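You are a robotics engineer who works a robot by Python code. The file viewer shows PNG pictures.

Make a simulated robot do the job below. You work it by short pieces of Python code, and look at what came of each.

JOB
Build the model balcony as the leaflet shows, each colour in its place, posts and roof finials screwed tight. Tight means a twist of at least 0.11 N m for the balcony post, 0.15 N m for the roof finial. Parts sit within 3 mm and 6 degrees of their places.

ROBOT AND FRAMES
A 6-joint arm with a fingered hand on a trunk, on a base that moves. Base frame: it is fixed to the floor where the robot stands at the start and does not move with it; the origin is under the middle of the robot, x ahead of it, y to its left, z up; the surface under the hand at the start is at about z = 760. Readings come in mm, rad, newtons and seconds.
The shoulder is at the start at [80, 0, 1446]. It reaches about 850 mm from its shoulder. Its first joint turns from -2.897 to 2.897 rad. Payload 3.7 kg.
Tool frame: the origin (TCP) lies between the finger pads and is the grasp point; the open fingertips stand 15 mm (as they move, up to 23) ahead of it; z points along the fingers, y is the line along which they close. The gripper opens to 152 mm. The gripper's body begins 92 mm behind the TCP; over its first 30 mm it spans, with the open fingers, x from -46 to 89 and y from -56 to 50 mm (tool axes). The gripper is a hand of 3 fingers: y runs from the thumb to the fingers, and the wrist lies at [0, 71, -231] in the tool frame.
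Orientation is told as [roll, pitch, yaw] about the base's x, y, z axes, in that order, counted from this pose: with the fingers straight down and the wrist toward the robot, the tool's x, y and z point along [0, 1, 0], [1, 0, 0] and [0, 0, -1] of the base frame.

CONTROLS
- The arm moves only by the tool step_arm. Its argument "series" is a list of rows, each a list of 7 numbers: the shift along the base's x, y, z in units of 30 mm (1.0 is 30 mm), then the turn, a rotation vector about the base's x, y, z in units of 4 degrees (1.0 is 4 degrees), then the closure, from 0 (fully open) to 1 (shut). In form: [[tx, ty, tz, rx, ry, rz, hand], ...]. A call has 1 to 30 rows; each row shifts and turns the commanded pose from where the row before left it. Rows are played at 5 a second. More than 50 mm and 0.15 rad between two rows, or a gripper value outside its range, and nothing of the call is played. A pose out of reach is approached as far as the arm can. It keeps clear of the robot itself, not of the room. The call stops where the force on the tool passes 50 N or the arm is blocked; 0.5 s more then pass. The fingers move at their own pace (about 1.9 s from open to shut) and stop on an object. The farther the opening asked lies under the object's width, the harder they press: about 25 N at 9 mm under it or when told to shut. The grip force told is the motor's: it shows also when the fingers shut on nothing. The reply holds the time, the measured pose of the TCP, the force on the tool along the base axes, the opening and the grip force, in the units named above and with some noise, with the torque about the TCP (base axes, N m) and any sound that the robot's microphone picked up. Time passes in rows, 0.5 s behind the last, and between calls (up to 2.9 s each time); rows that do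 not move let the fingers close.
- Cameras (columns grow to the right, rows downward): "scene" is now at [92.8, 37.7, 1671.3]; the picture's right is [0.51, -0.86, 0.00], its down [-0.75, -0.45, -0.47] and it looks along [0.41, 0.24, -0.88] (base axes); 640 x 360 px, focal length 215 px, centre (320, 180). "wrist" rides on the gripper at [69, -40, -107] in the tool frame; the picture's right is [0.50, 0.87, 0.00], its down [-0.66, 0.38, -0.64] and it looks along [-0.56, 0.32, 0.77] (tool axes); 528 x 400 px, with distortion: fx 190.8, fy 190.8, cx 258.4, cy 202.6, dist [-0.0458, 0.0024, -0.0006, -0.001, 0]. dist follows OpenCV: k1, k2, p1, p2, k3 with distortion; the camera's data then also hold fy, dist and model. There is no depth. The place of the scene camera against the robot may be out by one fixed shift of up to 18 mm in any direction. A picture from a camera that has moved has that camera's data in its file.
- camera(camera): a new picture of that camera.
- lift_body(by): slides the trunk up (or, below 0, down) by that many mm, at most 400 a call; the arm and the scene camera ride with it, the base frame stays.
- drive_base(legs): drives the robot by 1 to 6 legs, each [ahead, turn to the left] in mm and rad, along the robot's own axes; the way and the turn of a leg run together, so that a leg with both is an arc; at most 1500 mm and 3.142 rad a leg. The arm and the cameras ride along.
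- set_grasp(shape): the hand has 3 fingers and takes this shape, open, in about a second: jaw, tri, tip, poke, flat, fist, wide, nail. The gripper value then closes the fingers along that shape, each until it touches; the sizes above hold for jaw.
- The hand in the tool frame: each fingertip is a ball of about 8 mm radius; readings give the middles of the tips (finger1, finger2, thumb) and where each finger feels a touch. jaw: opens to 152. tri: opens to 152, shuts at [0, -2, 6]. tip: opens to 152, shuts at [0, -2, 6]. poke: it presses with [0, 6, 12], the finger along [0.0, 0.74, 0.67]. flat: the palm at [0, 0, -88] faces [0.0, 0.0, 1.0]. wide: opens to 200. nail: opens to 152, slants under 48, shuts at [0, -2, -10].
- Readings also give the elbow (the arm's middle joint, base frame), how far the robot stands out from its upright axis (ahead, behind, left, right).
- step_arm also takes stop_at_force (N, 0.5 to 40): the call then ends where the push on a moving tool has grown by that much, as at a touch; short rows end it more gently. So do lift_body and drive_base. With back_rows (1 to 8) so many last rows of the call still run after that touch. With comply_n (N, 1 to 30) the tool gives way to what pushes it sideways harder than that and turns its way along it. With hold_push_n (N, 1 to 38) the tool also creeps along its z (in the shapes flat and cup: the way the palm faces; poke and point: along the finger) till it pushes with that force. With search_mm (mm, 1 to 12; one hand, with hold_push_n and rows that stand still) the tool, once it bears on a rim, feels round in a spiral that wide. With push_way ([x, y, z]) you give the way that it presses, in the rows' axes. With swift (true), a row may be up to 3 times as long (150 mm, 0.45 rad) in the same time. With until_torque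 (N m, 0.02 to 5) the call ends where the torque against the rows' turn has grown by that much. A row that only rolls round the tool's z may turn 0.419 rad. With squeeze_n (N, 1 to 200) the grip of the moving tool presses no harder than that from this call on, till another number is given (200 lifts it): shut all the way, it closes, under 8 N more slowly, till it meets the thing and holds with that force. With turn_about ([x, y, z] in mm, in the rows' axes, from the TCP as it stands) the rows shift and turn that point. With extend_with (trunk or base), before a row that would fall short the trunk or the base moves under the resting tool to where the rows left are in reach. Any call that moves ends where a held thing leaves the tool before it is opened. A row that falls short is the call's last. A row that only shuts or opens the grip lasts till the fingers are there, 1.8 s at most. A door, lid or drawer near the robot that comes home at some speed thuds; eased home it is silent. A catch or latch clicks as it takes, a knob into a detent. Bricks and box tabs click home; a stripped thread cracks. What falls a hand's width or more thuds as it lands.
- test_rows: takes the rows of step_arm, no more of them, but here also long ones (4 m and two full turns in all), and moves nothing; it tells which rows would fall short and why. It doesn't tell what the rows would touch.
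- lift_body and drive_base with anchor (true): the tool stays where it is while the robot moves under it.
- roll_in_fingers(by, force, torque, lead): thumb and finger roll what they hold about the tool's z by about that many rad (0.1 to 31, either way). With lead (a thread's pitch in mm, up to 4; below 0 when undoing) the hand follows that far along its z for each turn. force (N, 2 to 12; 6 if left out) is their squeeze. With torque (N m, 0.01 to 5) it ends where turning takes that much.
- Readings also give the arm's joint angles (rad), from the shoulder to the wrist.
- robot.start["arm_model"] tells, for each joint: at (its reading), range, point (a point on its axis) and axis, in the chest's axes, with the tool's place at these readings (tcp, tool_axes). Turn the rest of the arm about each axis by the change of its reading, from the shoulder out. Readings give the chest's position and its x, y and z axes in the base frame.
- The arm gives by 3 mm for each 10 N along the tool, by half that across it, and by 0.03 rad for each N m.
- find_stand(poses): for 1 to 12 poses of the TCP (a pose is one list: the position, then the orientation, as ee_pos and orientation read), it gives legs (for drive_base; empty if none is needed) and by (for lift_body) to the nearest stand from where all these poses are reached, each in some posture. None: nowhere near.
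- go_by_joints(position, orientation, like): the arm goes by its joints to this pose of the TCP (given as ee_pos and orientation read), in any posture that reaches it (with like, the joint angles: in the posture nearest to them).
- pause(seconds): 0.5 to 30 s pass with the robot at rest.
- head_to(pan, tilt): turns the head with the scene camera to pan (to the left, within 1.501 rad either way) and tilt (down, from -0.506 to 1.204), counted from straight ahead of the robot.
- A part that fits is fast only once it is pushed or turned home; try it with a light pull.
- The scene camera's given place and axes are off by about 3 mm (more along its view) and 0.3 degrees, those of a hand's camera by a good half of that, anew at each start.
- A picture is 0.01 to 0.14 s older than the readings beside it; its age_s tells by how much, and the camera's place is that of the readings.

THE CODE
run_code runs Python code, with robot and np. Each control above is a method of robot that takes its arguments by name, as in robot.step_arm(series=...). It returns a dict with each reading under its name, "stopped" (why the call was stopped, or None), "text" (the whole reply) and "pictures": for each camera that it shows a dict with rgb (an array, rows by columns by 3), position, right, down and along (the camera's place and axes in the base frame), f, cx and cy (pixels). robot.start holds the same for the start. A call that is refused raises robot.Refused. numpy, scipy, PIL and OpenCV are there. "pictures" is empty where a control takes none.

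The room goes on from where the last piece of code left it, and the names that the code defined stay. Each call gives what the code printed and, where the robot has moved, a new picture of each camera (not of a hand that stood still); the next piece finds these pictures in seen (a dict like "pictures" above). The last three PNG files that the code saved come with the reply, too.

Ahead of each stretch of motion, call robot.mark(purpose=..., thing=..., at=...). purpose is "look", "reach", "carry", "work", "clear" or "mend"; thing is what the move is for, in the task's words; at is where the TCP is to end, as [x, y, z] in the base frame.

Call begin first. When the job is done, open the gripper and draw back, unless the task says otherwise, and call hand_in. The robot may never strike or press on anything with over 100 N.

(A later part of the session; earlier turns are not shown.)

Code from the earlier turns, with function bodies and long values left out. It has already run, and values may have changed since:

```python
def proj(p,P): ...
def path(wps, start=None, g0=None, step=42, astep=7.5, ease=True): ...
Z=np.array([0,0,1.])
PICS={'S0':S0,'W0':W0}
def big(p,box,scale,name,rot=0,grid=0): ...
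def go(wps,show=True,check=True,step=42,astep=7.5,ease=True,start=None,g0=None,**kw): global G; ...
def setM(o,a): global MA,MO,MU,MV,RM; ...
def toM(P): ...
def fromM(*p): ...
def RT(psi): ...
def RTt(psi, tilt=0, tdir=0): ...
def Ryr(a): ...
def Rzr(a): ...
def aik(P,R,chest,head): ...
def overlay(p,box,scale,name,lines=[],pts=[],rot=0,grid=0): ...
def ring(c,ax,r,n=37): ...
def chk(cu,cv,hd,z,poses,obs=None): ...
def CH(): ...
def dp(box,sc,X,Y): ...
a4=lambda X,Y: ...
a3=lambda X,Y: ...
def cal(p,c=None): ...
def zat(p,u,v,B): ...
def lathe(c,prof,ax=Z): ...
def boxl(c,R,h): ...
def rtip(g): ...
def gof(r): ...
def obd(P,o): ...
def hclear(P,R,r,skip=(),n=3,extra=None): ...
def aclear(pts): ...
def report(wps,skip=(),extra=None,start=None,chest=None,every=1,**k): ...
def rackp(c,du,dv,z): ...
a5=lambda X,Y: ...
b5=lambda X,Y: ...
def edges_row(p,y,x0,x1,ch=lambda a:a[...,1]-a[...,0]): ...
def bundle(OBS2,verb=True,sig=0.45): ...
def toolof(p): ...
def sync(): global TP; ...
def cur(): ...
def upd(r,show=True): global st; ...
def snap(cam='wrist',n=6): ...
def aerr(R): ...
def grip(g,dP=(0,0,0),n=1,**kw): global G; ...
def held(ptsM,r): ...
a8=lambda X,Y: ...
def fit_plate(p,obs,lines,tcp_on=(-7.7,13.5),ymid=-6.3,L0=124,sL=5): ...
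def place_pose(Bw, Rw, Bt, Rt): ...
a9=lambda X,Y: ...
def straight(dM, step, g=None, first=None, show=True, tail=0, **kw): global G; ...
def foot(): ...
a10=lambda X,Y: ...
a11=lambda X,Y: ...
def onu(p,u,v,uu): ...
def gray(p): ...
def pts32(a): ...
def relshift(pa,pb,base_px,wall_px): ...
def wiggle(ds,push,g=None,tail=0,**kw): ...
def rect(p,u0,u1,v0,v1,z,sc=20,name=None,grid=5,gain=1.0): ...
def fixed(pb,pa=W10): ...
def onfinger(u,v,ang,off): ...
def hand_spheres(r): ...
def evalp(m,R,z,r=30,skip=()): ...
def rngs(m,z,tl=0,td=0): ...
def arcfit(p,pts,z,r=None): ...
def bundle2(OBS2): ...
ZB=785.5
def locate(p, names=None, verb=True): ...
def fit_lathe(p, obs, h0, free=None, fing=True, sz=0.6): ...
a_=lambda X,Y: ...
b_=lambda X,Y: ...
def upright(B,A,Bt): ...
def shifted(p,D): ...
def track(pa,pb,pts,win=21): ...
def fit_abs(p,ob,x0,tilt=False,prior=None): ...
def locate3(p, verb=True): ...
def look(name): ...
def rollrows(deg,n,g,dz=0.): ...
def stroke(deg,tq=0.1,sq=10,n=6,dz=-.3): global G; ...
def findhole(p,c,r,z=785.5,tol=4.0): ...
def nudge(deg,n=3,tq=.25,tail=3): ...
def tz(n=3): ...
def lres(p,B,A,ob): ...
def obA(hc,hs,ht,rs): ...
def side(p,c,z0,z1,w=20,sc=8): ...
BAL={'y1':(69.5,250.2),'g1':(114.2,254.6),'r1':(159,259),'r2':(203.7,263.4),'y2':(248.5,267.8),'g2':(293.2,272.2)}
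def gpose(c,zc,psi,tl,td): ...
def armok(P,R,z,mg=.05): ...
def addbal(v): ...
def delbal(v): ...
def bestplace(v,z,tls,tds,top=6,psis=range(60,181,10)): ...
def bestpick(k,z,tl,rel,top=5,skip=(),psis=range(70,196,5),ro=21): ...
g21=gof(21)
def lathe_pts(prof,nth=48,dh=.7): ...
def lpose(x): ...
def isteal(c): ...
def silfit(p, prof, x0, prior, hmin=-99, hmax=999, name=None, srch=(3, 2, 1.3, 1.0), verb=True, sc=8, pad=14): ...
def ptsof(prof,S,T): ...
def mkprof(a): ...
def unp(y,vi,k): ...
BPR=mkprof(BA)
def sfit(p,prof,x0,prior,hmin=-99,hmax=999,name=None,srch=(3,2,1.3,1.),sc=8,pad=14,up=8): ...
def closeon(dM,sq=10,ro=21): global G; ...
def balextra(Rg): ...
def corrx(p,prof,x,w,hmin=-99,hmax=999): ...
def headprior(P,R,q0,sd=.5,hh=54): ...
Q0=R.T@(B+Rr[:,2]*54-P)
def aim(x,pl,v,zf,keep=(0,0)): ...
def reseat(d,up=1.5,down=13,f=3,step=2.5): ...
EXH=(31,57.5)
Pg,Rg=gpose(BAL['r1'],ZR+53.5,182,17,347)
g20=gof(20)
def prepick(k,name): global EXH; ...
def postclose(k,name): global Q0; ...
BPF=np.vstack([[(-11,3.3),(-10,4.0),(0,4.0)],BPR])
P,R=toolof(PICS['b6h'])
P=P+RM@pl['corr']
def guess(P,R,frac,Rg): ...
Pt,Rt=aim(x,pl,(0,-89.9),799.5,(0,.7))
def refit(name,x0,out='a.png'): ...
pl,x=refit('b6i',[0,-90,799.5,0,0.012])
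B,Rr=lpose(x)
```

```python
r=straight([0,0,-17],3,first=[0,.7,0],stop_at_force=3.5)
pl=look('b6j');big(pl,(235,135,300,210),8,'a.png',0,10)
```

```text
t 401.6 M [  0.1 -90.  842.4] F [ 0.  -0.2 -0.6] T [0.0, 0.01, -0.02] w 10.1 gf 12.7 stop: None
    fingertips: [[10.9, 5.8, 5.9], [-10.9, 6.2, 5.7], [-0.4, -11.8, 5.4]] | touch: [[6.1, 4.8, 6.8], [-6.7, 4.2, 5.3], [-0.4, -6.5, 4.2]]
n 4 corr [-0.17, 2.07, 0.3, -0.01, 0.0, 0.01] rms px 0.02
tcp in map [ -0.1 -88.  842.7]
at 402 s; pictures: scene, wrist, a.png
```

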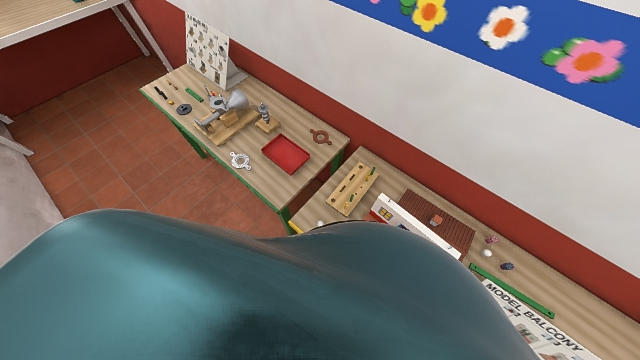

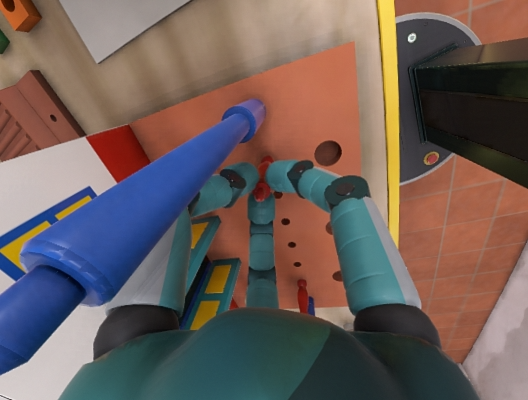

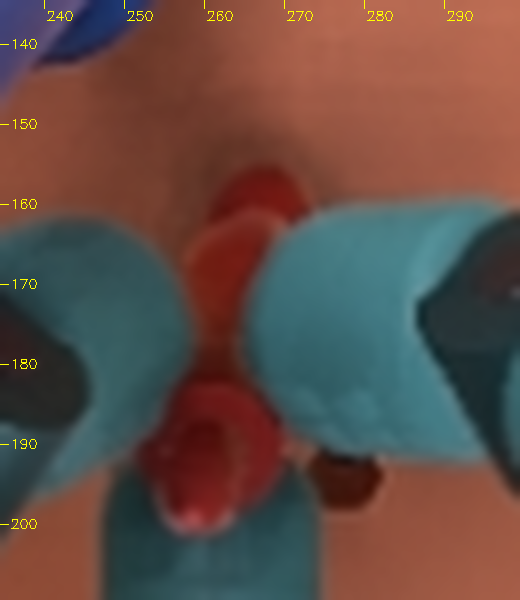

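```python
robot.mark(purpose='clear',thing='red baluster',at=fromM(6,-78,945).round().tolist())
r=grip(gof(19.5),n=0)
def seated(name,v):
    global EXH
    pl=look(name);EXH=(99,99)
    x=sfit(pl,BPR,[0,v,784.5,0,0],lambda x:np.r_[(x[:3]-[0,v,785])/2,x[3:]/.05],name='a.png');EXH=(31,57.5);addbal(v)
seated('b6l',-90)
for z in (1471,1440,1420,1400,1380,1360,1340,1320,1300):
    print(z,' | '.join(k+' '+rngs((*BAL[k],838.5),z).split(',')[0] for k in ('y1','g1','y2','g2')))
print('   ',' | '.join('%d '%v+rngs((0,v,845.5),1471).split(',')[0]+' h '+rngs((0,v,880),1471).split(',')[0] for v in (54,18,-18,-54)))
```

```text
t 402.8 M [  0.1 -90.1 842.5] F [ 0.6  0.3 -0.1] T [0.03, 0.01, 0.0] w 22.5 gf 0.0 stop: None
    mean force: [0.01, 0.11, -0.13] | fingertips: [[17.3, 9.7, 6.7], [-17.6, 9.9, 5.8], [0.7, -19.1, 5.9]]
n 5 corr [-0.2, 2.02, 0.31, -0.02, 0.01, 0.02] rms px 0.05
tcp in map [ -0.1 -88.  842.8]
foot [  1.4 -89.  782.1] lean [-0.1  0.2] n 116 / 117 rms px 0.40 sd [0.28, 0.42, 1.32, 0.3, 0.43] prior [0.7, 0.5, -1.5, -0.0, 0.1]
1471 y1 70-200 | g1 110-200 | y2 - | g2 -
1440 y1 60-200 | g1 90-200 | y2 - | g2 -
1420 y1 90-200 | g1 60-200 | y2 190-190 | g2 -
1400 y1 100-200 | g1 70-200 | y2 170-190 | g2 -
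1380 y1 110-200 | g1 90-190 | y2 160-190 | g2 -
1360 y1 110-200 | g1 100-190 | y2 140-190 | g2 -
1340 y1 120-200 | g1 110-190 | y2 140-190 | g2 180-190
1320 y1 130-200 | g1 120-190 | y2 130-190 | g2 170-190
1300 y1 130-200 | g1 120-190 | y2 120-190 | g2 160-190
    54 60-170 h 70-170 | 18 60-160 h 70-160 | -18 60-150 h 60-150 | -54 60-150 h 60-150
at 403 s; pictures: scene, wrist, a.png
```

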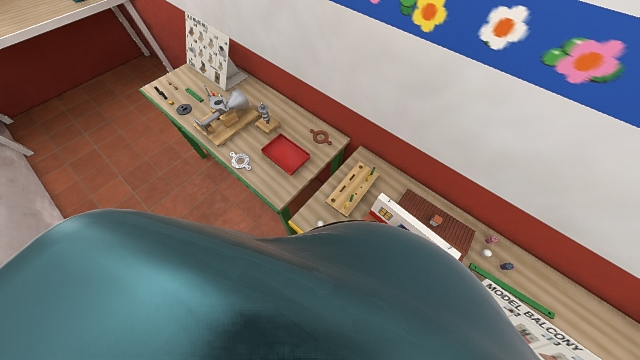

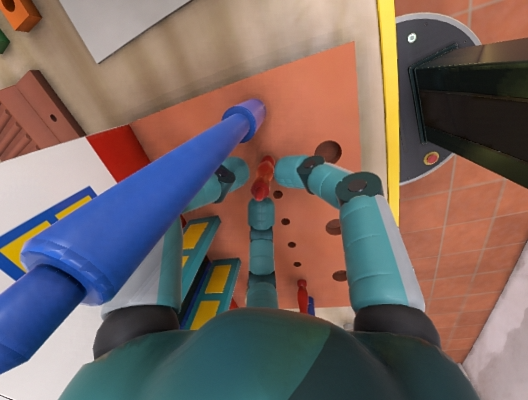

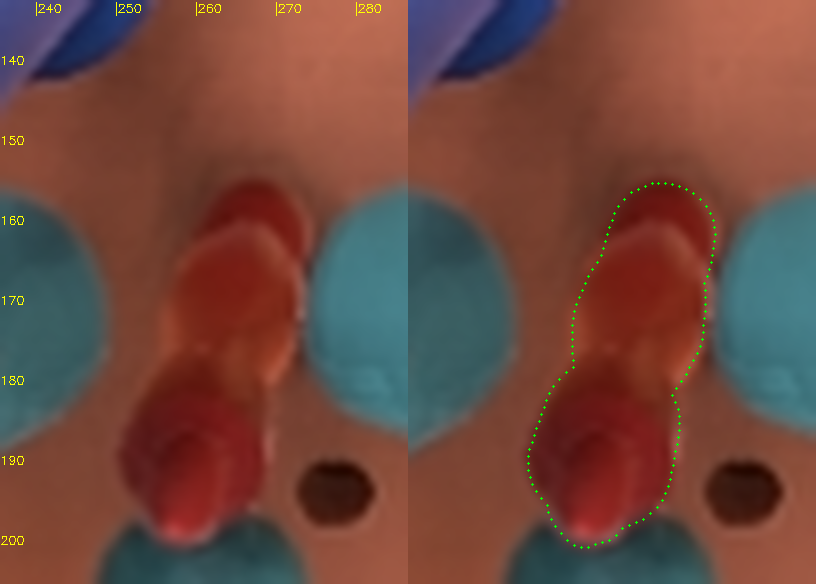

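```python
print('pick y1',bestpick('y1',1471,0,0,psis=range(90,181,10)))
print('b2',[o[1:] for o in bestplace(54,1471,(0,),[0],top=4,psis=range(60,171,10))])
addbal(54);addbal(18);addbal(-18)
print('b5',[o[1:] for o in bestplace(-54,1471,(0,),[0],top=5,psis=range(40,151,5))])
for v in(54,18,-18):delbal(v)
ZR=778.5
Pg,Rg=gpose(BAL['y1'],ZR+53.5,122,0,0);P,R=cur()
wps=[(P+RM@[0,1,45],R,g20),(fromM(8,-76,950),RTt(130,10,298),g20),(fromM(36,20,985),RTt(125,5,300),g21),(fromM(52,150,992),RT(122),g21),(fromM(68,243,945),Rg,g21),(Pg+[0,0,45],Rg,g21),(Pg,Rg,g21)]
report(wps,skip=('y1','y1p'))
```

```text
pick y1 [((6, 'g1', 'f1_2'), 90), ((10, 'g1', 'f1_2'), 100), ((15, 'g1', 'f1_2'), 110), ((21, 'g1', 'f1_2'), 120), ((21, 'g1', 'f2_2'), 130), ((16, 'g1', 'f2_2'), 140), ((11, 'g1', 'f2_2'), 150), ((6, 'g1', 'f2_2'), 160), ((1, 'g1p', 'f2_1'), 170), ((-3, 'g1p', 'f2_2'), 180)]
b2 [((15, 'b90', 'f0_2'), 0, 0, 90), ((12, 'b90', 'f0_2'), 0, 0, 80), ((12, 'b90', 'f1_2'), 0, 0, 100), ((7, 'b90', 'f1_2'), 0, 0, 110)]
b5 [((3, 'b-18', 'f0_2'), 0, 0, 60), ((3, 'b-18', 'f1_2'), 0, 0, 120), ((1, 'b-18', 'f0_2'), 0, 0, 55), ((1, 'b-90', 'f2_2'), 0, 0, 65), ((1, 'b-90', 'f2_2'), 0, 0, 115)]
[ -0.1 -89.7 864.6] lim 0.65 e34 (146, 'postR') [(7, 'b-90p', 'f1_2'), (8, 'b-90', 'f1_2')]
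[  1.1 -87.6 905.5] lim 0.57 e31 (174, 'postL') [(15, 'postR', 'f2_1'), (36, 'b-90p', 'f0_2')]
[  7.  -78.4 945.4] lim 0.52 e37 (199, 'postL') [(26, 'postR', 'f2_2'), (66, 'shR', 'f1_2')]
[ 14.6 -55.7 965.2] lim 0.46 e47 (208, 'postL') [(52, 'postR', 'f2_2'), (71, 'shR', 'f1_2')]
[ 26.6 -14.9 979. ] lim 0.44 e65 (207, 'postL') [(70, 'wall', 'f2_2'), (77, 'shR', 'f2_2')]
[ 37.4  26.1 985.6] lim 0.40 e86 (204, 'postL') [(64, 'wall', 'f2_2'), (77, 'shL', 'f1_2')]
[ 43.6  65.5 988.8] lim 0.30 e105 (201, 'postL') [(60, 'wall', 'f2_2'), (61, 'wsL', 'f1_1')]
[ 47.3 106.2 991.1] lim 0.20 e125 (199, 'postL') [(36, 'postL', 'f0_2'), (55, 'wsL', 'f1_2')]
[ 51.3 145.5 992. ] lim 0.13 e145 (198, 'postL') [(31, 'postL', 'f0_2'), (49, 'wsL', 'f2_2')]
[ 58.2 186.9 984.8] lim 0.11 e164 (196, 'postL') [(45, 'wall', 'f2_2'), (46, 'wsL', 'f2_1')]
[ 65.3 226.7 964.2] lim 0.14 e182 (192, 'postL') [(41, 'wall', 'f2_1'), (54, 'wsL', 'f2_1')]
[ 68.2 245.1 937.9] lim 0.20 e189 (186, 'postL') [(38, 'wall', 'f2_1'), (64, 'wsL', 'f2_1')]
[ 68.8 251.  896.6] lim 0.32 e193 (171, 'postL') [(37, 'wall', 'f2_1'), (48, 'g1p', 'f1_2')]
[ 68.8 251.5 856. ] lim 0.45 e201 (152, 'postL') [(25, 'g1', 'f1_2'), (26, 'g1p', 'f1_2')]
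[ 68.8 251.5 838. ] lim 0.52 e207 (145, 'postL') [(22, 'g1', 'f1_2'), (25, 'g1p', 'f1_2')]
at 403 s; pictures: none, as the robot has not moved
```

```python
robot.mark(purpose='reach',thing='yellow baluster',at=Pg.round().tolist())
r=go(wps)
def prepick(k,name):
    global EXH
    PICS[name]=snap();p=cal(PICS[name]);P,R=toolof(PICS[name]);EXH=(99,99)
    x=sfit(p,BPR,[*BAL[k],777,0,0],lambda x:np.r_[(x[2]-777.5)/.7,x[3:]/.012],name='a.png');EXH=(31,57.5)
    B,Rr=lpose(x);d=(B+Rr[:,2]*54-P-R@[0,0,6])@RM;print('offset',d);return d
d=prepick('y1','y1g')
```

```text
t 406.3 M [ 68.1 253.3 838.3] F [0.8 0.9 0.2] T [-0.01, -0.05, 0.03] w 25.4 gf 0.0 stop: None
    fingertips: [[18.0, 9.7, 6.4], [-18.1, 11.2, 6.0], [-0.3, -21.1, 6.3]]
foot [ 67.2 250.8 777.8] lean [-0.2  0. ] n 136 / 136 rms px 0.33 sd [0.18, 0.29, 0.65, 0.19, 0.28] prior [0.4, -0.3, 0.0]
offset [-1.2 -2.5 -0.5]
at 406 s; pictures: scene, wrist, a.png
```

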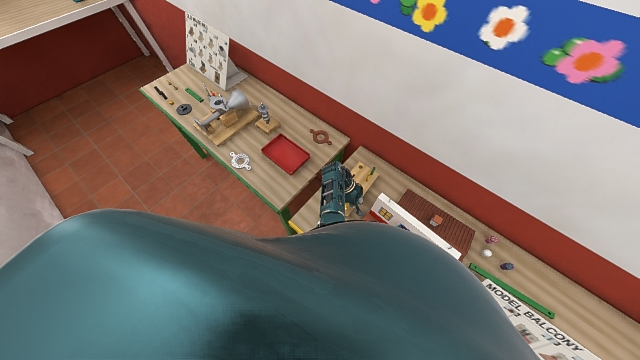

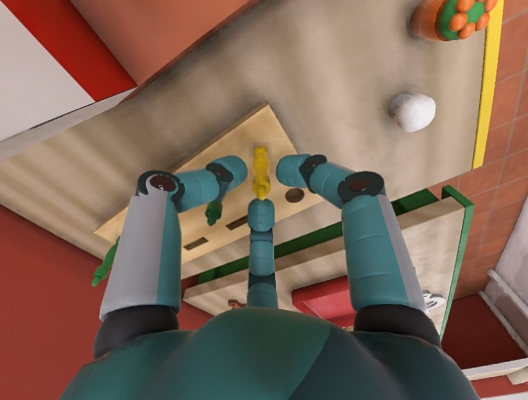

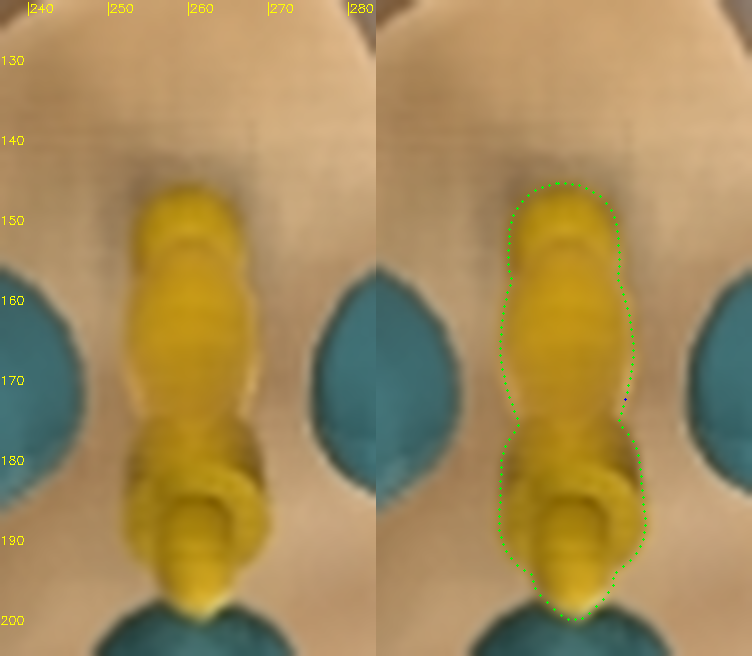

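```python
r=closeon([-1.1,-2.2,-.5],sq=12)
postclose('y1','y1c')
ex=balextra(Rg);P,R=cur()
Pp,Rp=gpose((0,54),838.5,90,0,0)
wps=[(P+[0,0,40],R,1),(fromM(66,238,945),RT(122),1),(fromM(50,150,993),RT(120),1),(fromM(18,66,965),RT(105),1),(Pp+[0,0,60],RT(93),1),(Pp+[0,0,24],Rp,1)]
report(wps,extra=ex)
```

```text
t 408.0 M [ 67.1 250.6 836.4] F [ 0.1  0.1 -0.8] T [0.0, 0.01, 0.0] w 11.2 gf 11.3 stop: None
    fingertips: [[10.8, 6.2, 4.8], [-10.5, 5.4, 5.5], [0.0, -12.3, 4.7]] | touch: [[4.9, 3.1, 5.5], [-5.8, 2.6, 4.4], [-0.1, -6.4, 5.2]]
foot [ 67.9 251.1 776.8] lean [-0.7 -0.6] n 77 / 135 rms px 0.28 sd [0.2, 0.33, 0.71, 0.21, 0.32] prior [-0.3, -0.2, 0.1, -0.8, -0.6]
head in tool [-0.2 -0.2  5.7]
[ 67.1 250.6 859. ] lim 0.44 e197 (153, 'postL') [(14, 'rack', 'held'), (26, 'table', 'held')]
[ 67.  248.8 901.2] lim 0.31 e190 (171, 'postL') [(34, 'g1', 'held'), (37, 'g1p', 'held')]
[ 66.2 239.6 941.1] lim 0.19 e186 (186, 'postL') [(42, 'wall', 'f2_1'), (48, 'g1p', 'held')]
[ 63.7 216.  968.2] lim 0.13 e178 (192, 'postL') [(47, 'wall', 'f2_1'), (55, 'wsL', 'f2_1')]
[ 57.  174.5 988.6] lim 0.10 e161 (196, 'postL') [(51, 'wsL', 'f2_1'), (52, 'postL', 'f0_2')]
[ 44.5 135.5 992. ] lim 0.09 e140 (199, 'postL') [(31, 'postL', 'held'), (63, 'wsL', 'f2_2')]
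[ 28.3  93.  981.1] lim 0.11 e116 (196, 'postL') [(34, 'postL', 'f0_2'), (58, 'b90p', 'held')]
[ 17.5  64.9 963.5] lim 0.14 e100 (187, 'postL') [(43, 'b90p', 'held'), (49, 'postL', 'f1_2')]
[  4.2  55.4 928.3] lim 0.17 e88 (159, 'postL') [(26, 'b90', 'held'), (26, 'b90p', 'held')]
[ -0.   54.  887.3] lim 0.23 e89 (119, 'postL') [(23, 'b90', 'held'), (26, 'b90p', 'held')]
[ -0.   54.  868.5] lim 0.27 e92 (100, 'postL') [(10, 'base', 'held'), (21, 'b90p', 'f0_2')]
at 408 s; pictures: scene, wrist, a.png
```

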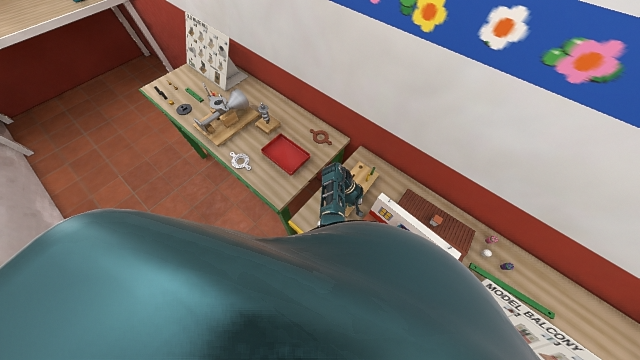

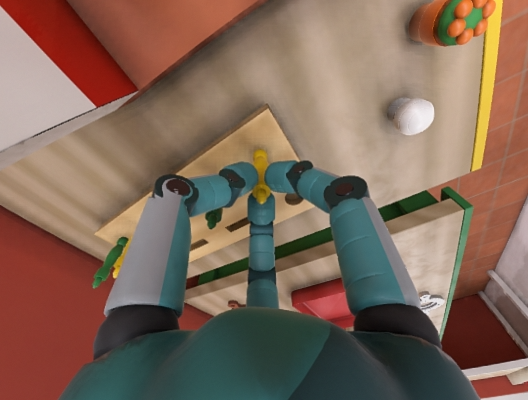

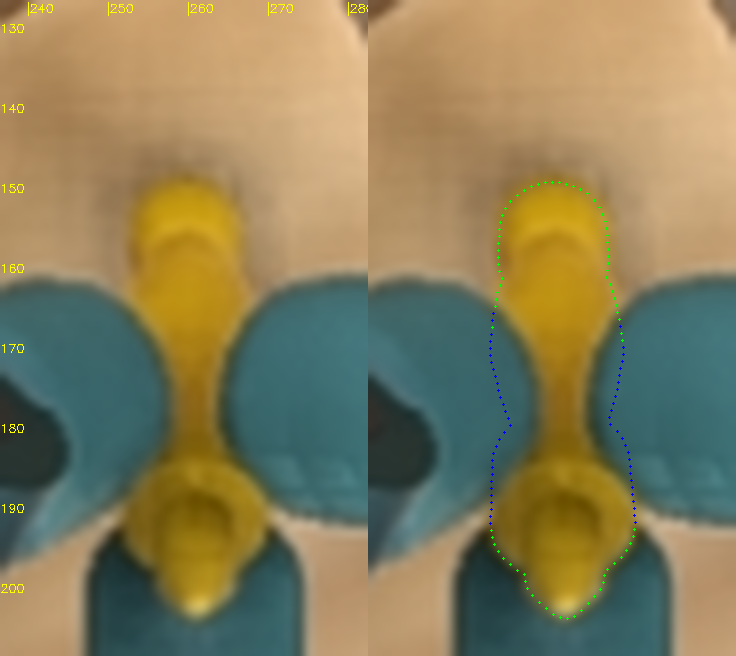

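```python
robot.mark(purpose='carry',thing='yellow baluster',at=Pp.round().tolist())
wps[-1]=(Pp+[0,0,19],Rp,1)
r=go(wps)
pl,x=refit('b2i',[0,54,803,0,0])
```

```text
t 410.6 M [  0.6  53.3 864.3] F [ 0.4 -0.6 -0.1] T [0.01, -0.0, 0.02] w 11.3 gf 12.1 stop: None
    fingertips: [[10.8, 6.2, 4.8], [-10.5, 5.4, 5.5], [0.0, -12.3, 4.7]] | touch: [[4.8, 2.9, 4.9], [-6.3, 3.5, 5.4], [0.3, -5.3, 5.4]]
n 5 corr [1.19, -0.47, -0.22, -0.01, 0.01, -0.02] rms px 0.04
tcp in map [  1.8  52.8 864.1]
foot [  1.1  51.6 804.6] lean [0.8 0.8] n 85 / 143 rms px 0.29 sd [0.24, 0.18, 0.41, 0.25, 0.2] prior [0.1, -0.4, -0.2]
peg end [  1.   51.5 793.6]
at 411 s; pictures: scene, wrist, a.png
```

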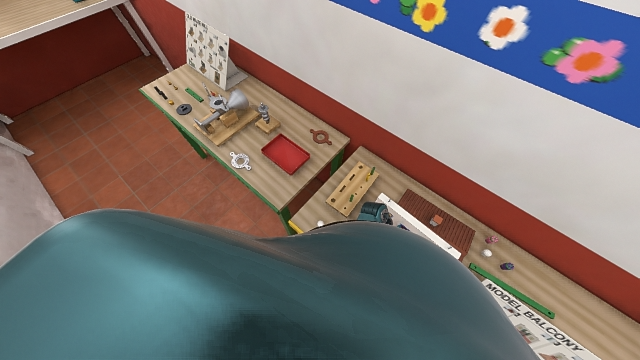

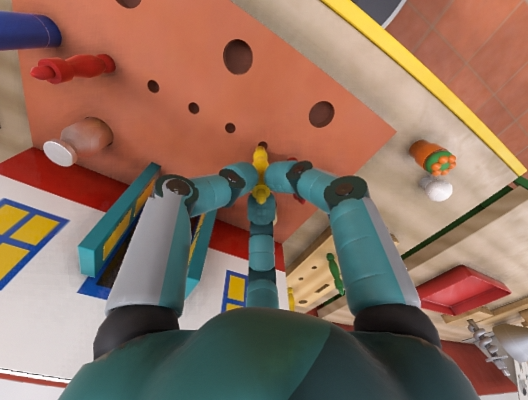

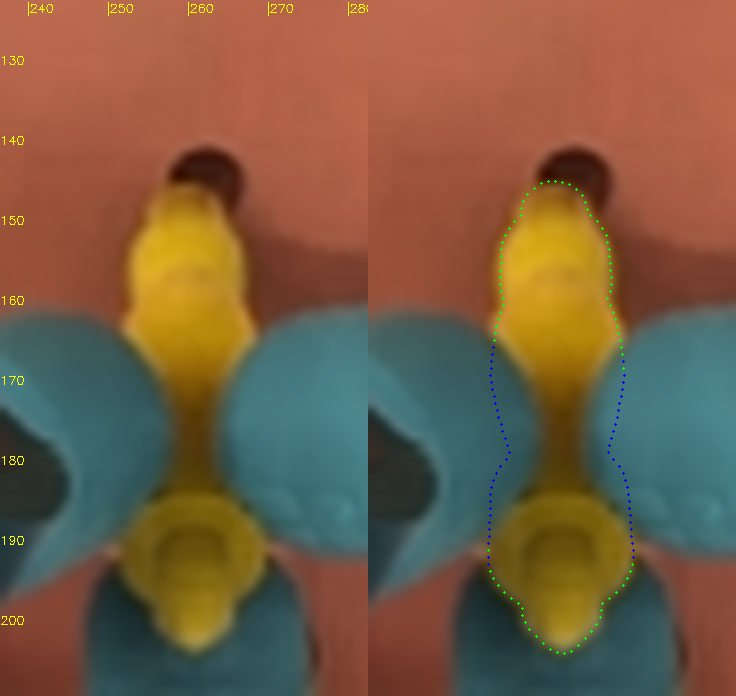

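```python
def insert(d,down,f=3.5):
    n=int(np.ceil(down/3.2));rows=[[*(RM@np.array([*d,0.])/30).tolist(),0,0,0,1],[0,0,0,0,0,0,1]]+[[0,0,-down/n/30,0,0,0,1]]*n
    return upd(robot.step_arm(series=rows,stop_at_force=f))
r=insert([-.7,2.7],23)
pl=look('b2j');big(pl,(235,135,300,210),8,'a.png',0,10)
```

```text
t 413.4 M [ -0.6  55.8 842.1] F [-0.6  0.4  0.4] T [0.0, 0.03, 0.01] w 11.7 gf 11.6 stop: stopped in row 10: the force on the tool changed by as much as was asked; the commanded pose now lies on the row's line, as far along as the tool got
    fingertips: [[10.8, 6.2, 4.8], [-10.5, 5.4, 5.5], [0.0, -12.3, 4.7]] | touch: [[5.3, 3.5, 4.7], [-6.2, 2.5, 5.1], [0.3, -6.1, 5.1]] | stopped in row 10: the force on the tool changed by as much as was asked; the commanded pose now lies on the row's line, as far along as the tool got
n 5 corr [1.49, 0.48, 0.74, -0.02, 0.0, 0.02] rms px 0.05
tcp in map [  0.9  56.3 842.9]
at 413 s; pictures: scene, wrist, a.png
```

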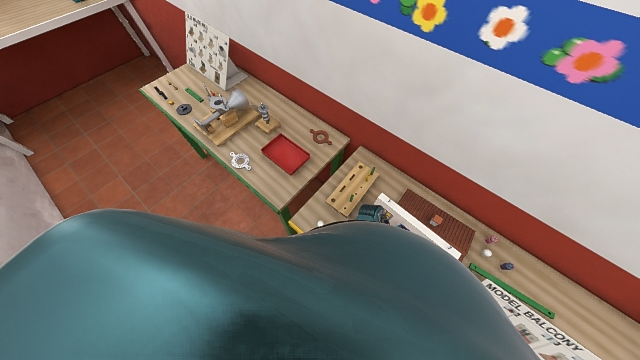

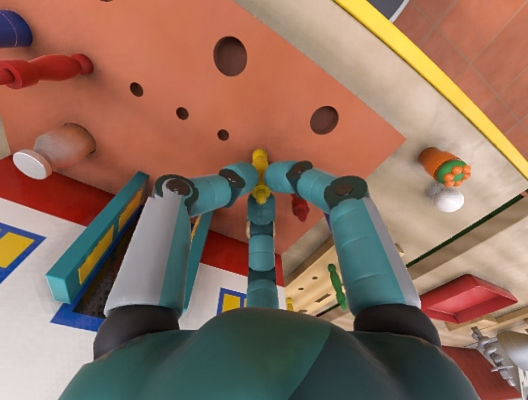

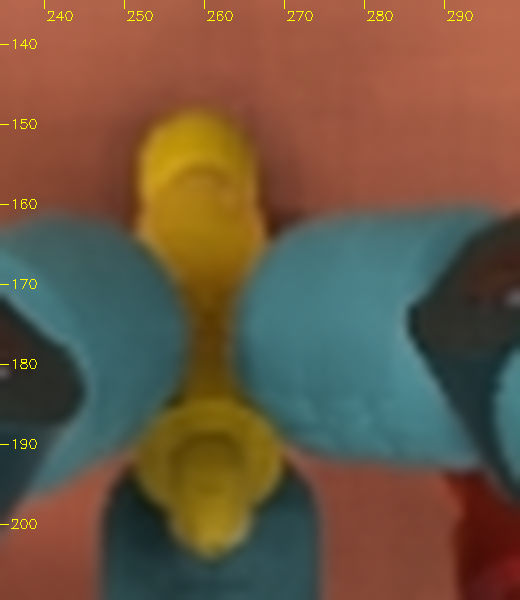

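```python
robot.mark(purpose='clear',thing='yellow baluster',at=fromM(15,62,960).round().tolist())
r=grip(gof(19.5),n=0);seated('b2l',54)
Pg,Rg=gpose(BAL['g1'],ZR+53.5,160,0,0);Pg=Pg+RM@[-.7,-1.2,0];P,R=cur()
wps=[(P+RM@[0,-.5,45],R,g20),(fromM(16,64,962),RT(106),g20),(fromM(52,150,993),RT(130),g21),(fromM(105,246,945),RT(156),g21),(Pg+[0,0,45],Rg,g21),(Pg,Rg,g21)]
report(wps,skip=('g1','g1p'))
```

```text
t 414.6 M [ -0.7  55.9 841.8] F [0.6 0.6 1.4] T [0.0, 0.01, -0.01] w 22.9 gf 0.1 stop: None
    mean force: [0.04, -0.17, 0.64] | fingertips: [[16.0, 8.8, 5.5], [-16.6, 9.4, 5.6], [-0.4, -18.1, 6.5]]
n 5 corr [1.47, 0.49, 0.71, -0.02, 0.0, 0.02] rms px 0.05
tcp in map [  0.8  56.4 842.6]
foot [ -0.5  53.7 787.9] lean [-1.4 -0.5] n 134 / 137 rms px 0.32 sd [0.41, 0.25, 1.06, 0.4, 0.27] prior [-0.2, -0.2, 1.4, -0.5, -0.2]
[ -0.8  55.5 864.5] lim 0.27 e93 (96, 'postL') [(7, 'b54p', 'f2_2'), (9, 'b54', 'f2_2')]
[  0.7  55.6 903.5] lim 0.19 e88 (135, 'postL') [(36, 'b54p', 'f2_2'), (40, 'b90p', 'f1_2')]
[  9.7  58.7 942.3] lim 0.16 e92 (170, 'postL') [(47, 'postL', 'f1_1'), (61, 'wall', 'f1_1')]
[ 17.3  66.4 965.4] lim 0.16 e97 (189, 'postL') [(45, 'postL', 'f1_2'), (65, 'wsL', 'f1_1')]
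[ 26.1  86.9 978.9] lim 0.16 e107 (197, 'postL') [(35, 'postL', 'f0_2'), (65, 'wsL', 'f1_1')]
[ 38.  116.5 988.7] lim 0.17 e122 (200, 'postL') [(24, 'postL', 'f0_2'), (64, 'wall', 'f2_2')]
[ 50.5 146.6 992.9] lim 0.20 e137 (201, 'postL') [(31, 'postL', 'f0_2'), (46, 'wsL', 'f2_2')]
[ 64.5 175.9 989.4] lim 0.26 e151 (198, 'postL') [(35, 'wsL', 'f2_1'), (38, 'wall', 'f2_2')]
[ 81.8 207.9 977.7] lim 0.35 e167 (192, 'postL') [(31, 'wall', 'f2_2'), (46, 'wsL', 'f2_1')]
[ 97.3 234.4 960.4] lim 0.48 e180 (186, 'postL') [(48, 'wall', 'f2_1'), (70, 'wsL', 'f2_1')]
[106.7 248.1 938.5] lim 0.61 e185 (178, 'postL') [(59, 'wall', 'f2_1'), (62, 'wsL', 'cam')]
[112.4 254.3 897. ] lim 0.77 e191 (158, 'postL') [(35, 'wall', 'cam'), (35, 'wsL', 'cam')]
[112.9 254.8 856.1] lim 0.73 e198 (135, 'postL') [(1, 'wall', 'cam'), (28, 'wsL', 'cam')]
[112.9 254.8 838. ] lim 0.63 e204 (126, 'postL') [(-3, 'wall', 'cam'), (28, 'wsL', 'cam')]
at 415 s; pictures: scene, wrist, a.png
```

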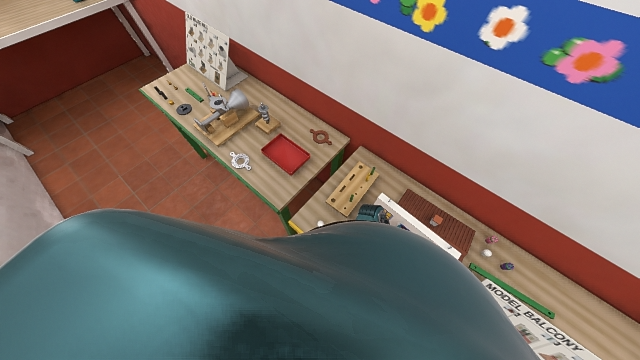

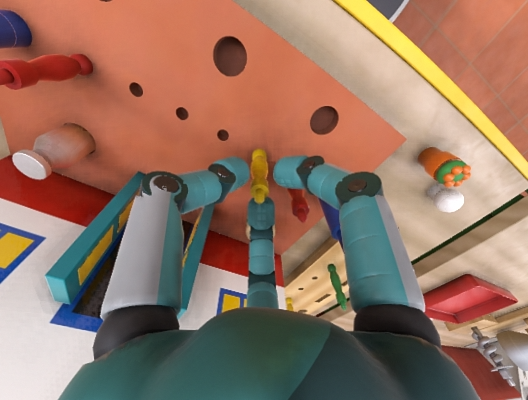

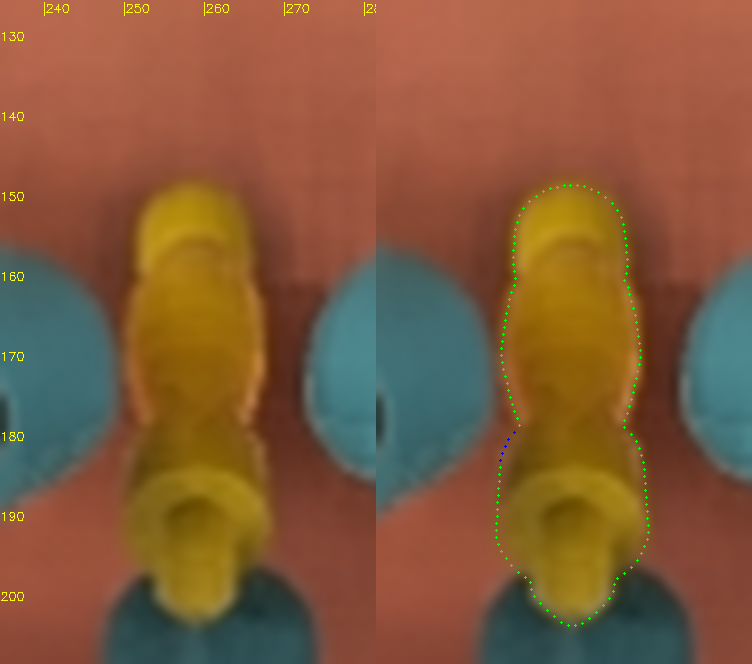

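```python
Pg,Rg=gpose(BAL['g1'],ZR+53.5,116,0,0);Pg=Pg+RM@[-.7,-1.2,0]
wps=[(P+RM@[0,-.5,45],R,g20),(fromM(18,64,962),RT(106),g20),(fromM(52,150,990),RT(122),g21),(fromM(100,248,935),RT(122),g21),(Pg+[0,0,40],Rg,g21),(Pg,Rg,g21)]
report(wps,skip=('g1','g1p'))
```

```text
[ -0.8  55.5 865. ] lim 0.27 e93 (96, 'postL') [(7, 'b54p', 'f2_2'), (10, 'b54', 'f2_2')]
[  1.2  55.6 904.7] lim 0.19 e88 (136, 'postL') [(37, 'b54p', 'f2_2'), (42, 'b90p', 'f1_2')]
[ 11.8  58.5 943.4] lim 0.16 e94 (171, 'postL') [(48, 'postL', 'f1_1'), (60, 'wall', 'f1_1')]
[ 20.1  69.  967.3] lim 0.16 e101 (189, 'postL') [(45, 'postL', 'f1_2'), (63, 'wsL', 'f1_1')]
[ 34.3 104.9 982.8] lim 0.13 e121 (196, 'postL') [(24, 'postL', 'f0_2'), (60, 'wsL', 'f1_1')]
[ 51.1 147.9 990. ] lim 0.13 e145 (197, 'postL') [(30, 'postL', 'f0_2'), (48, 'wsL', 'f2_2')]
[ 67.9 186.7 982.4] lim 0.13 e171 (193, 'postL') [(36, 'wall', 'f2_2'), (37, 'wsL', 'f2_1')]
[ 86.2 224.7 962. ] lim 0.18 e197 (189, 'postL') [(29, 'wall', 'f2_1'), (44, 'wsL', 'f2_1')]
[ 99.7 247.6 936. ] lim 0.27 e215 (186, 'postL') [(34, 'wall', 'f2_1'), (60, 'wsL', 'f2_1')]
[110.5 254.  898.4] lim 0.37 e235 (177, 'postL') [(33, 'wall', 'f2_1'), (65, 'wsL', 'f2_1')]
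[112.9 254.8 856.6] lim 0.39 e254 (165, 'wall') [(33, 'wall', 'f2_1'), (63, 'postL', 'cam')]
[112.9 254.8 838. ] lim 0.23 e266 (154, 'wall') [(33, 'wall', 'f2_1'), (51, 'rack', 'f0_2')]
at 415 s; pictures: none, as the robot has not moved
```

```python
robot.mark(purpose='reach',thing='green baluster',at=Pg.round().tolist())
r=go(wps)
d=prepick('g1','g1g')
```

```text
t 417.7 M [114.3 256.4 838.2] F [-0.2 -0.   0.9] T [-0.01, 0.01, 0.0] w 24.5 gf 0.0 stop: None
    fingertips: [[17.8, 10.8, 6.6], [-18.1, 10.4, 5.8], [-0.2, -21.4, 5.5]]
foot [112.8 255.7 776.3] lean [-0.3 -0. ] n 134 / 134 rms px 0.28 sd [0.25, 0.36, 0.9, 0.23, 0.33] prior [-1.7, -0.5, -0.1]
offset [-1.9 -0.7 -1.8]
at 418 s; pictures: scene, wrist, a.png
```

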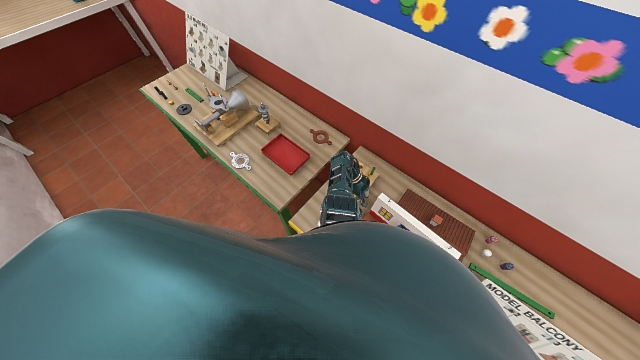

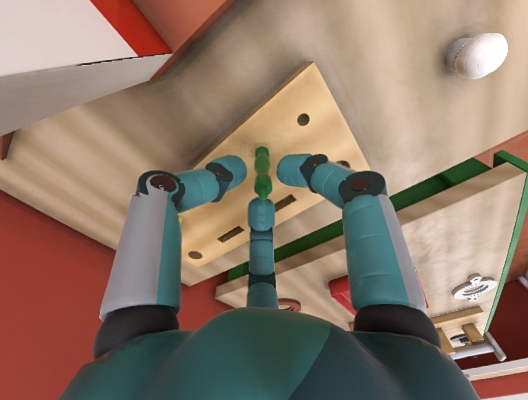

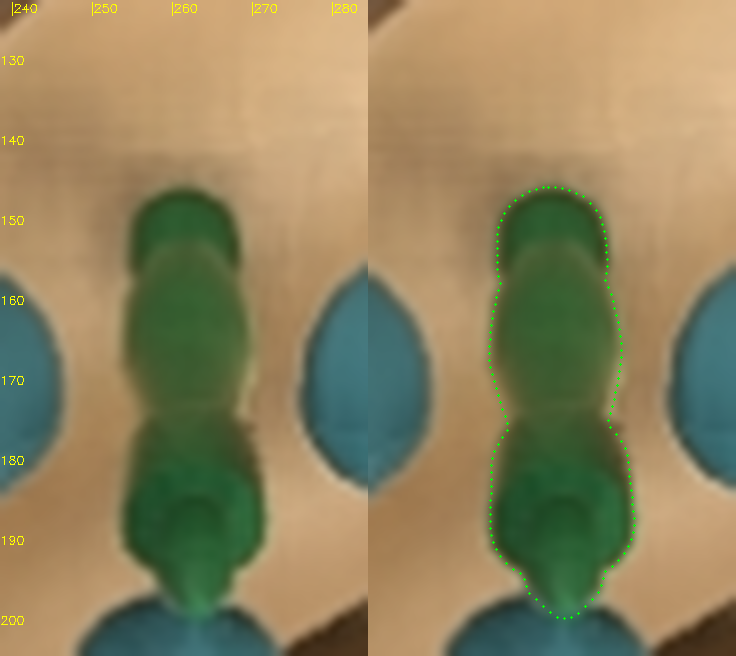

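```python
r=closeon([-2.1,-1.2,-.6],sq=12)
postclose('g1','g1c')
ex=balextra(Rg);P,R=cur()
Pp,Rp=gpose((0,18),838.5,90,0,0)
wps=[(P+[0,0,40],R,1),(fromM(98,246,940),RT(122),1),(fromM(52,150,991),RT(122),1),(fromM(16,36,958),RT(102),1),(Pp+[0,0,60],RT(92),1),(Pp+[0,0,19],Rp,1)]
def minclear(wps,skip=(),extra=None,start=None,chest=None,**k):
    c,h=CH();c=c if chest is None else chest;pp=path(wps,start=start,**k);cl=[];ms=[];es=[];ac=[]
    for p_,r_,g_ in pp:
        q,m,pts=aik(p_,r_,c,h);ms.append(m)
        if q is not None:es.append((Rzr(h).T@(pts[1]-c))[0]);ac.append(aclear(pts))
        cl.append(hclear(p_,r_,max(12,rtip(g_)),skip,1,extra)[0])
    print('rows',len(pp),'lim %.2f'%min(ms),'e %d'%min(es),'arm',min(ac),'hand',sorted(cl)[:4]);return min(ms)>.03 and min(es)>10 and min(ac)[0]>10,sorted(cl)[0][0]
ok,cl=minclear(wps,skip=('base','rack'),extra=ex)
if ok and cl>12 and r['gripper_width']>7:
    robot.mark(purpose='carry',thing='green baluster',at=Pp.round().tolist())
    r=go(wps);pl,x=refit('b3i',[0,18,803,0,0])
```

```text
t 419.3 M [112.7 253.7 836.6] F [0.7 0.2 0. ] T [0.0, 0.01, 0.0] w 10.7 gf 11.6 stop: None
    fingertips: [[10.9, 5.6, 4.9], [-9.2, 6.7, 4.4], [0.0, -11.5, 5.1]] | touch: [[6.2, 4.0, 5.6], [-5.0, 2.9, 4.4], [0.9, -5.7, 4.8]]
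foot [112.6 254.7 776.6] lean [-0.8 -0.9] n 64 / 134 rms px 0.26 sd [0.28, 0.41, 1.04, 0.39, 0.47] prior [1.1, 0.8, 0.4, -0.9, -1.0]
head in tool [0.7 0.6 6. ]
rows 12 lim 0.12 e 82 arm (101, 'postL') hand [(19, 'b54', 'f0_2'), (23, 'b54', 'held'), (23, 'b54', 'held'), (26, 'table', 'held')]
t 422.2 M [ -2.7  18.5 864.5] F [-0.   0.4 -0.1] T [0.01, -0.0, 0.02] w 10.7 gf 12.2 stop: None
    fingertips: [[10.9, 5.6, 4.9], [-9.2, 6.7, 4.4], [0.0, -11.5, 5.1]] | touch: [[5.4, 4.2, 5.6], [-4.7, 2.6, 5.0], [1.5, -5.1, 4.7]]
n 4 corr [1.7, -0.1, 0.33, -0.02, -0.02, 0.06] rms px 0.07
tcp in map [ -1.   18.4 864.8]
foot [ -1.8  19.4 804.3] lean [-0.6 -1.1] n 76 / 136 rms px 0.44 sd [0.39, 0.27, 0.9, 0.34, 0.27] prior [1.1, -1.1, 1.0]
peg end [ -1.7  19.6 793.3]
at 422 s; pictures: scene, wrist, a.png
```

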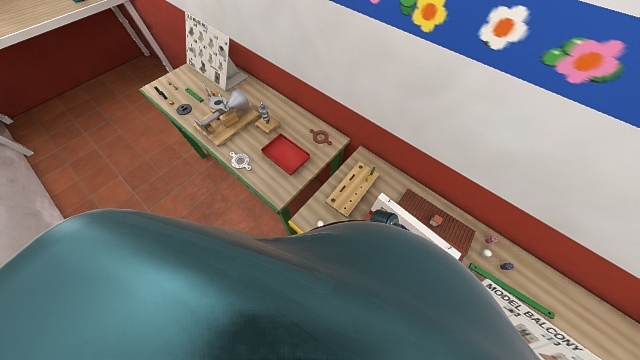

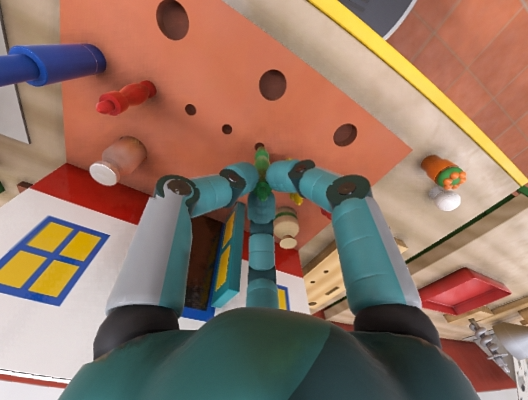

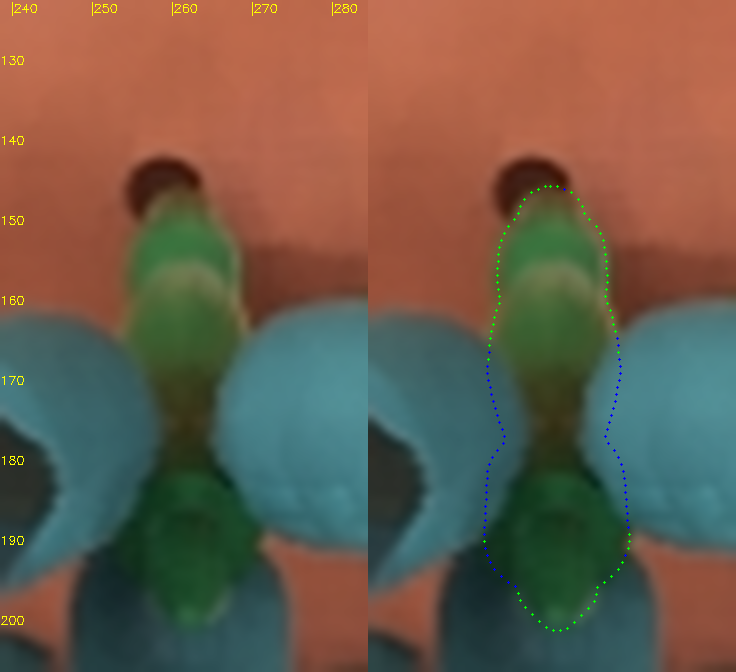

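```python
r=insert([2.0,-1.5],23.5)
pl=look('b3j');big(pl,(235,135,300,210),8,'a.png',0,10)
```

```text
t 425.0 M [  1.5  17.1 843.1] F [0.  0.  0.9] T [-0.0, -0.04, 0.0] w 11.1 gf 12.4 stop: stopped in row 10: the force on the tool changed by as much as was asked; the commanded pose now lies on the row's line, as far along as the tool got
    fingertips: [[10.9, 5.6, 4.9], [-9.2, 6.7, 4.4], [0.0, -11.5, 5.1]] | touch: [[6.4, 4.2, 5.3], [-4.6, 3.9, 5.3], [1.8, -5.9, 5.1]] | stopped in row 10: the force on the tool changed by as much as was asked; the commanded pose now lies on the row's line, as far along as the tool got
n 4 corr [1.01, -0.02, 0.44, -0.02, -0.01, -0.0] rms px 0.04
tcp in map [  2.5  17.1 843.5]
at 425 s; pictures: scene, wrist, a.png
```

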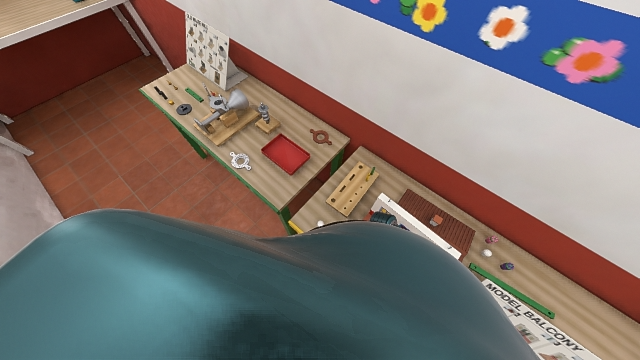

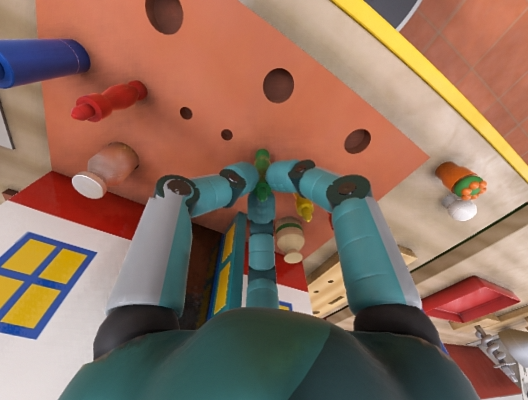

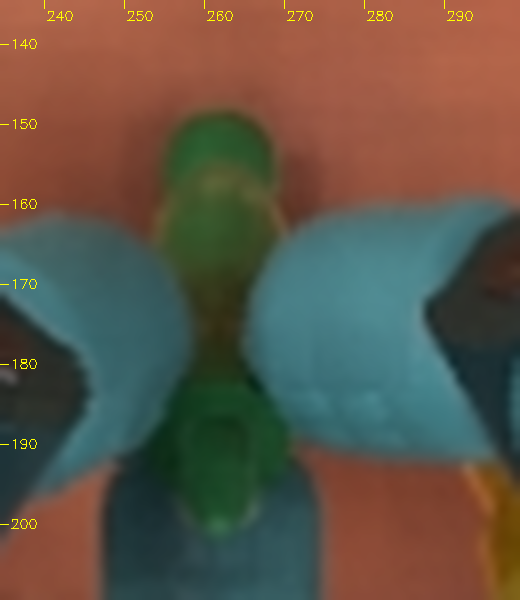

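```python
robot.mark(purpose='clear',thing='green baluster',at=fromM(18,40,960).round().tolist())
r=grip(gof(19.5),n=0);seated('b3l',18)
Pg,Rg=gpose(BAL['g2'],ZR+53.,180,0,0);Pg=Pg+RM@[-1,-1,0];P,R=cur();DZ=148
wps=[(P+RM@[-1,0,45],R,g20),(fromM(20,42,960),RT(106),g20),(fromM(58,152,1000),RT(132),g21),(fromM(170,250,1003),RT(162),g21),(Pg+[0,0,DZ],Rg,g21)]
ok,cl=minclear(wps,skip=('b18','b18p'))
print([hclear(Pg+[0,0,dz],Rg,21,('g2','g2p'),2) for dz in (0,30,100)])
if ok and cl>10:
    robot.mark(purpose='reach',thing='green baluster',at=Pg.round().tolist())
    r=go(wps)
    PICS['g2h']=snap();p=cal(PICS['g2h'])
    uv=proj(p,fromM(*BAL['g2'],820))[0];b=(int(uv[0])-30,int(uv[1])-30,int(uv[0])+60,int(uv[1])+40)
    overlay(p,b,9,'b.png',[ring(fromM(*BAL[k],z),Z,rr) for k in ('g2','y2') for z,rr in((777.5,6.2),(836,6.3),(846,1.5))],[],0,10)
```

```text
t 426.1 M [  1.3  17.1 842.7] F [ 0.8  0.3 -0.3] T [-0.04, -0.04, 0.0] w 24.1 gf 0.1 stop: None
    mean force: [-0.09, -0.32, 0.84] | fingertips: [[17.1, 10.2, 6.3], [-15.5, 10.1, 6.2], [-0.2, -19.3, 5.8]]
n 4 corr [1.02, 0.01, 0.41, -0.01, -0.02, 0.02] rms px 0.03
tcp in map [  2.3  17.1 843.1]
foot [  1.4  19.4 782.4] lean [0.6 0.2] n 135 / 137 rms px 0.40 sd [0.45, 0.31, 1.18, 0.45, 0.32] prior [0.7, 0.7, -1.3, 0.2, 0.1]
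rows 15 lim 0.18 e 82 arm (104, 'postL') hand [(17, 'shL', 'f1_1'), (33, 'postL', 'f0_2'), (37, 'shL', 'f1_1'), (37, 'wsL', 'f2_2')]
[[(20, 'y2', 'f0_2'), (23, 'y2p', 'f0_2')], [(28, 'y2p', 'f0_2'), (31, 'y2', 'f0_2')], [(39, 'room', 'f2_1'), (83, 'y2p', 'f0_2')]]
t 429.6 M [291.1 272.8 986.7] F [-0.   0.4 -0.4] T [-0.01, -0.03, 0.01] w 27.8 gf 0.1 stop: None
    fingertips: [[18.6, 10.3, 5.9], [-17.3, 11.4, 6.3], [0.0, -21.4, 6.7]]
at 430 s; pictures: scene, wrist, a.png, b.png
```

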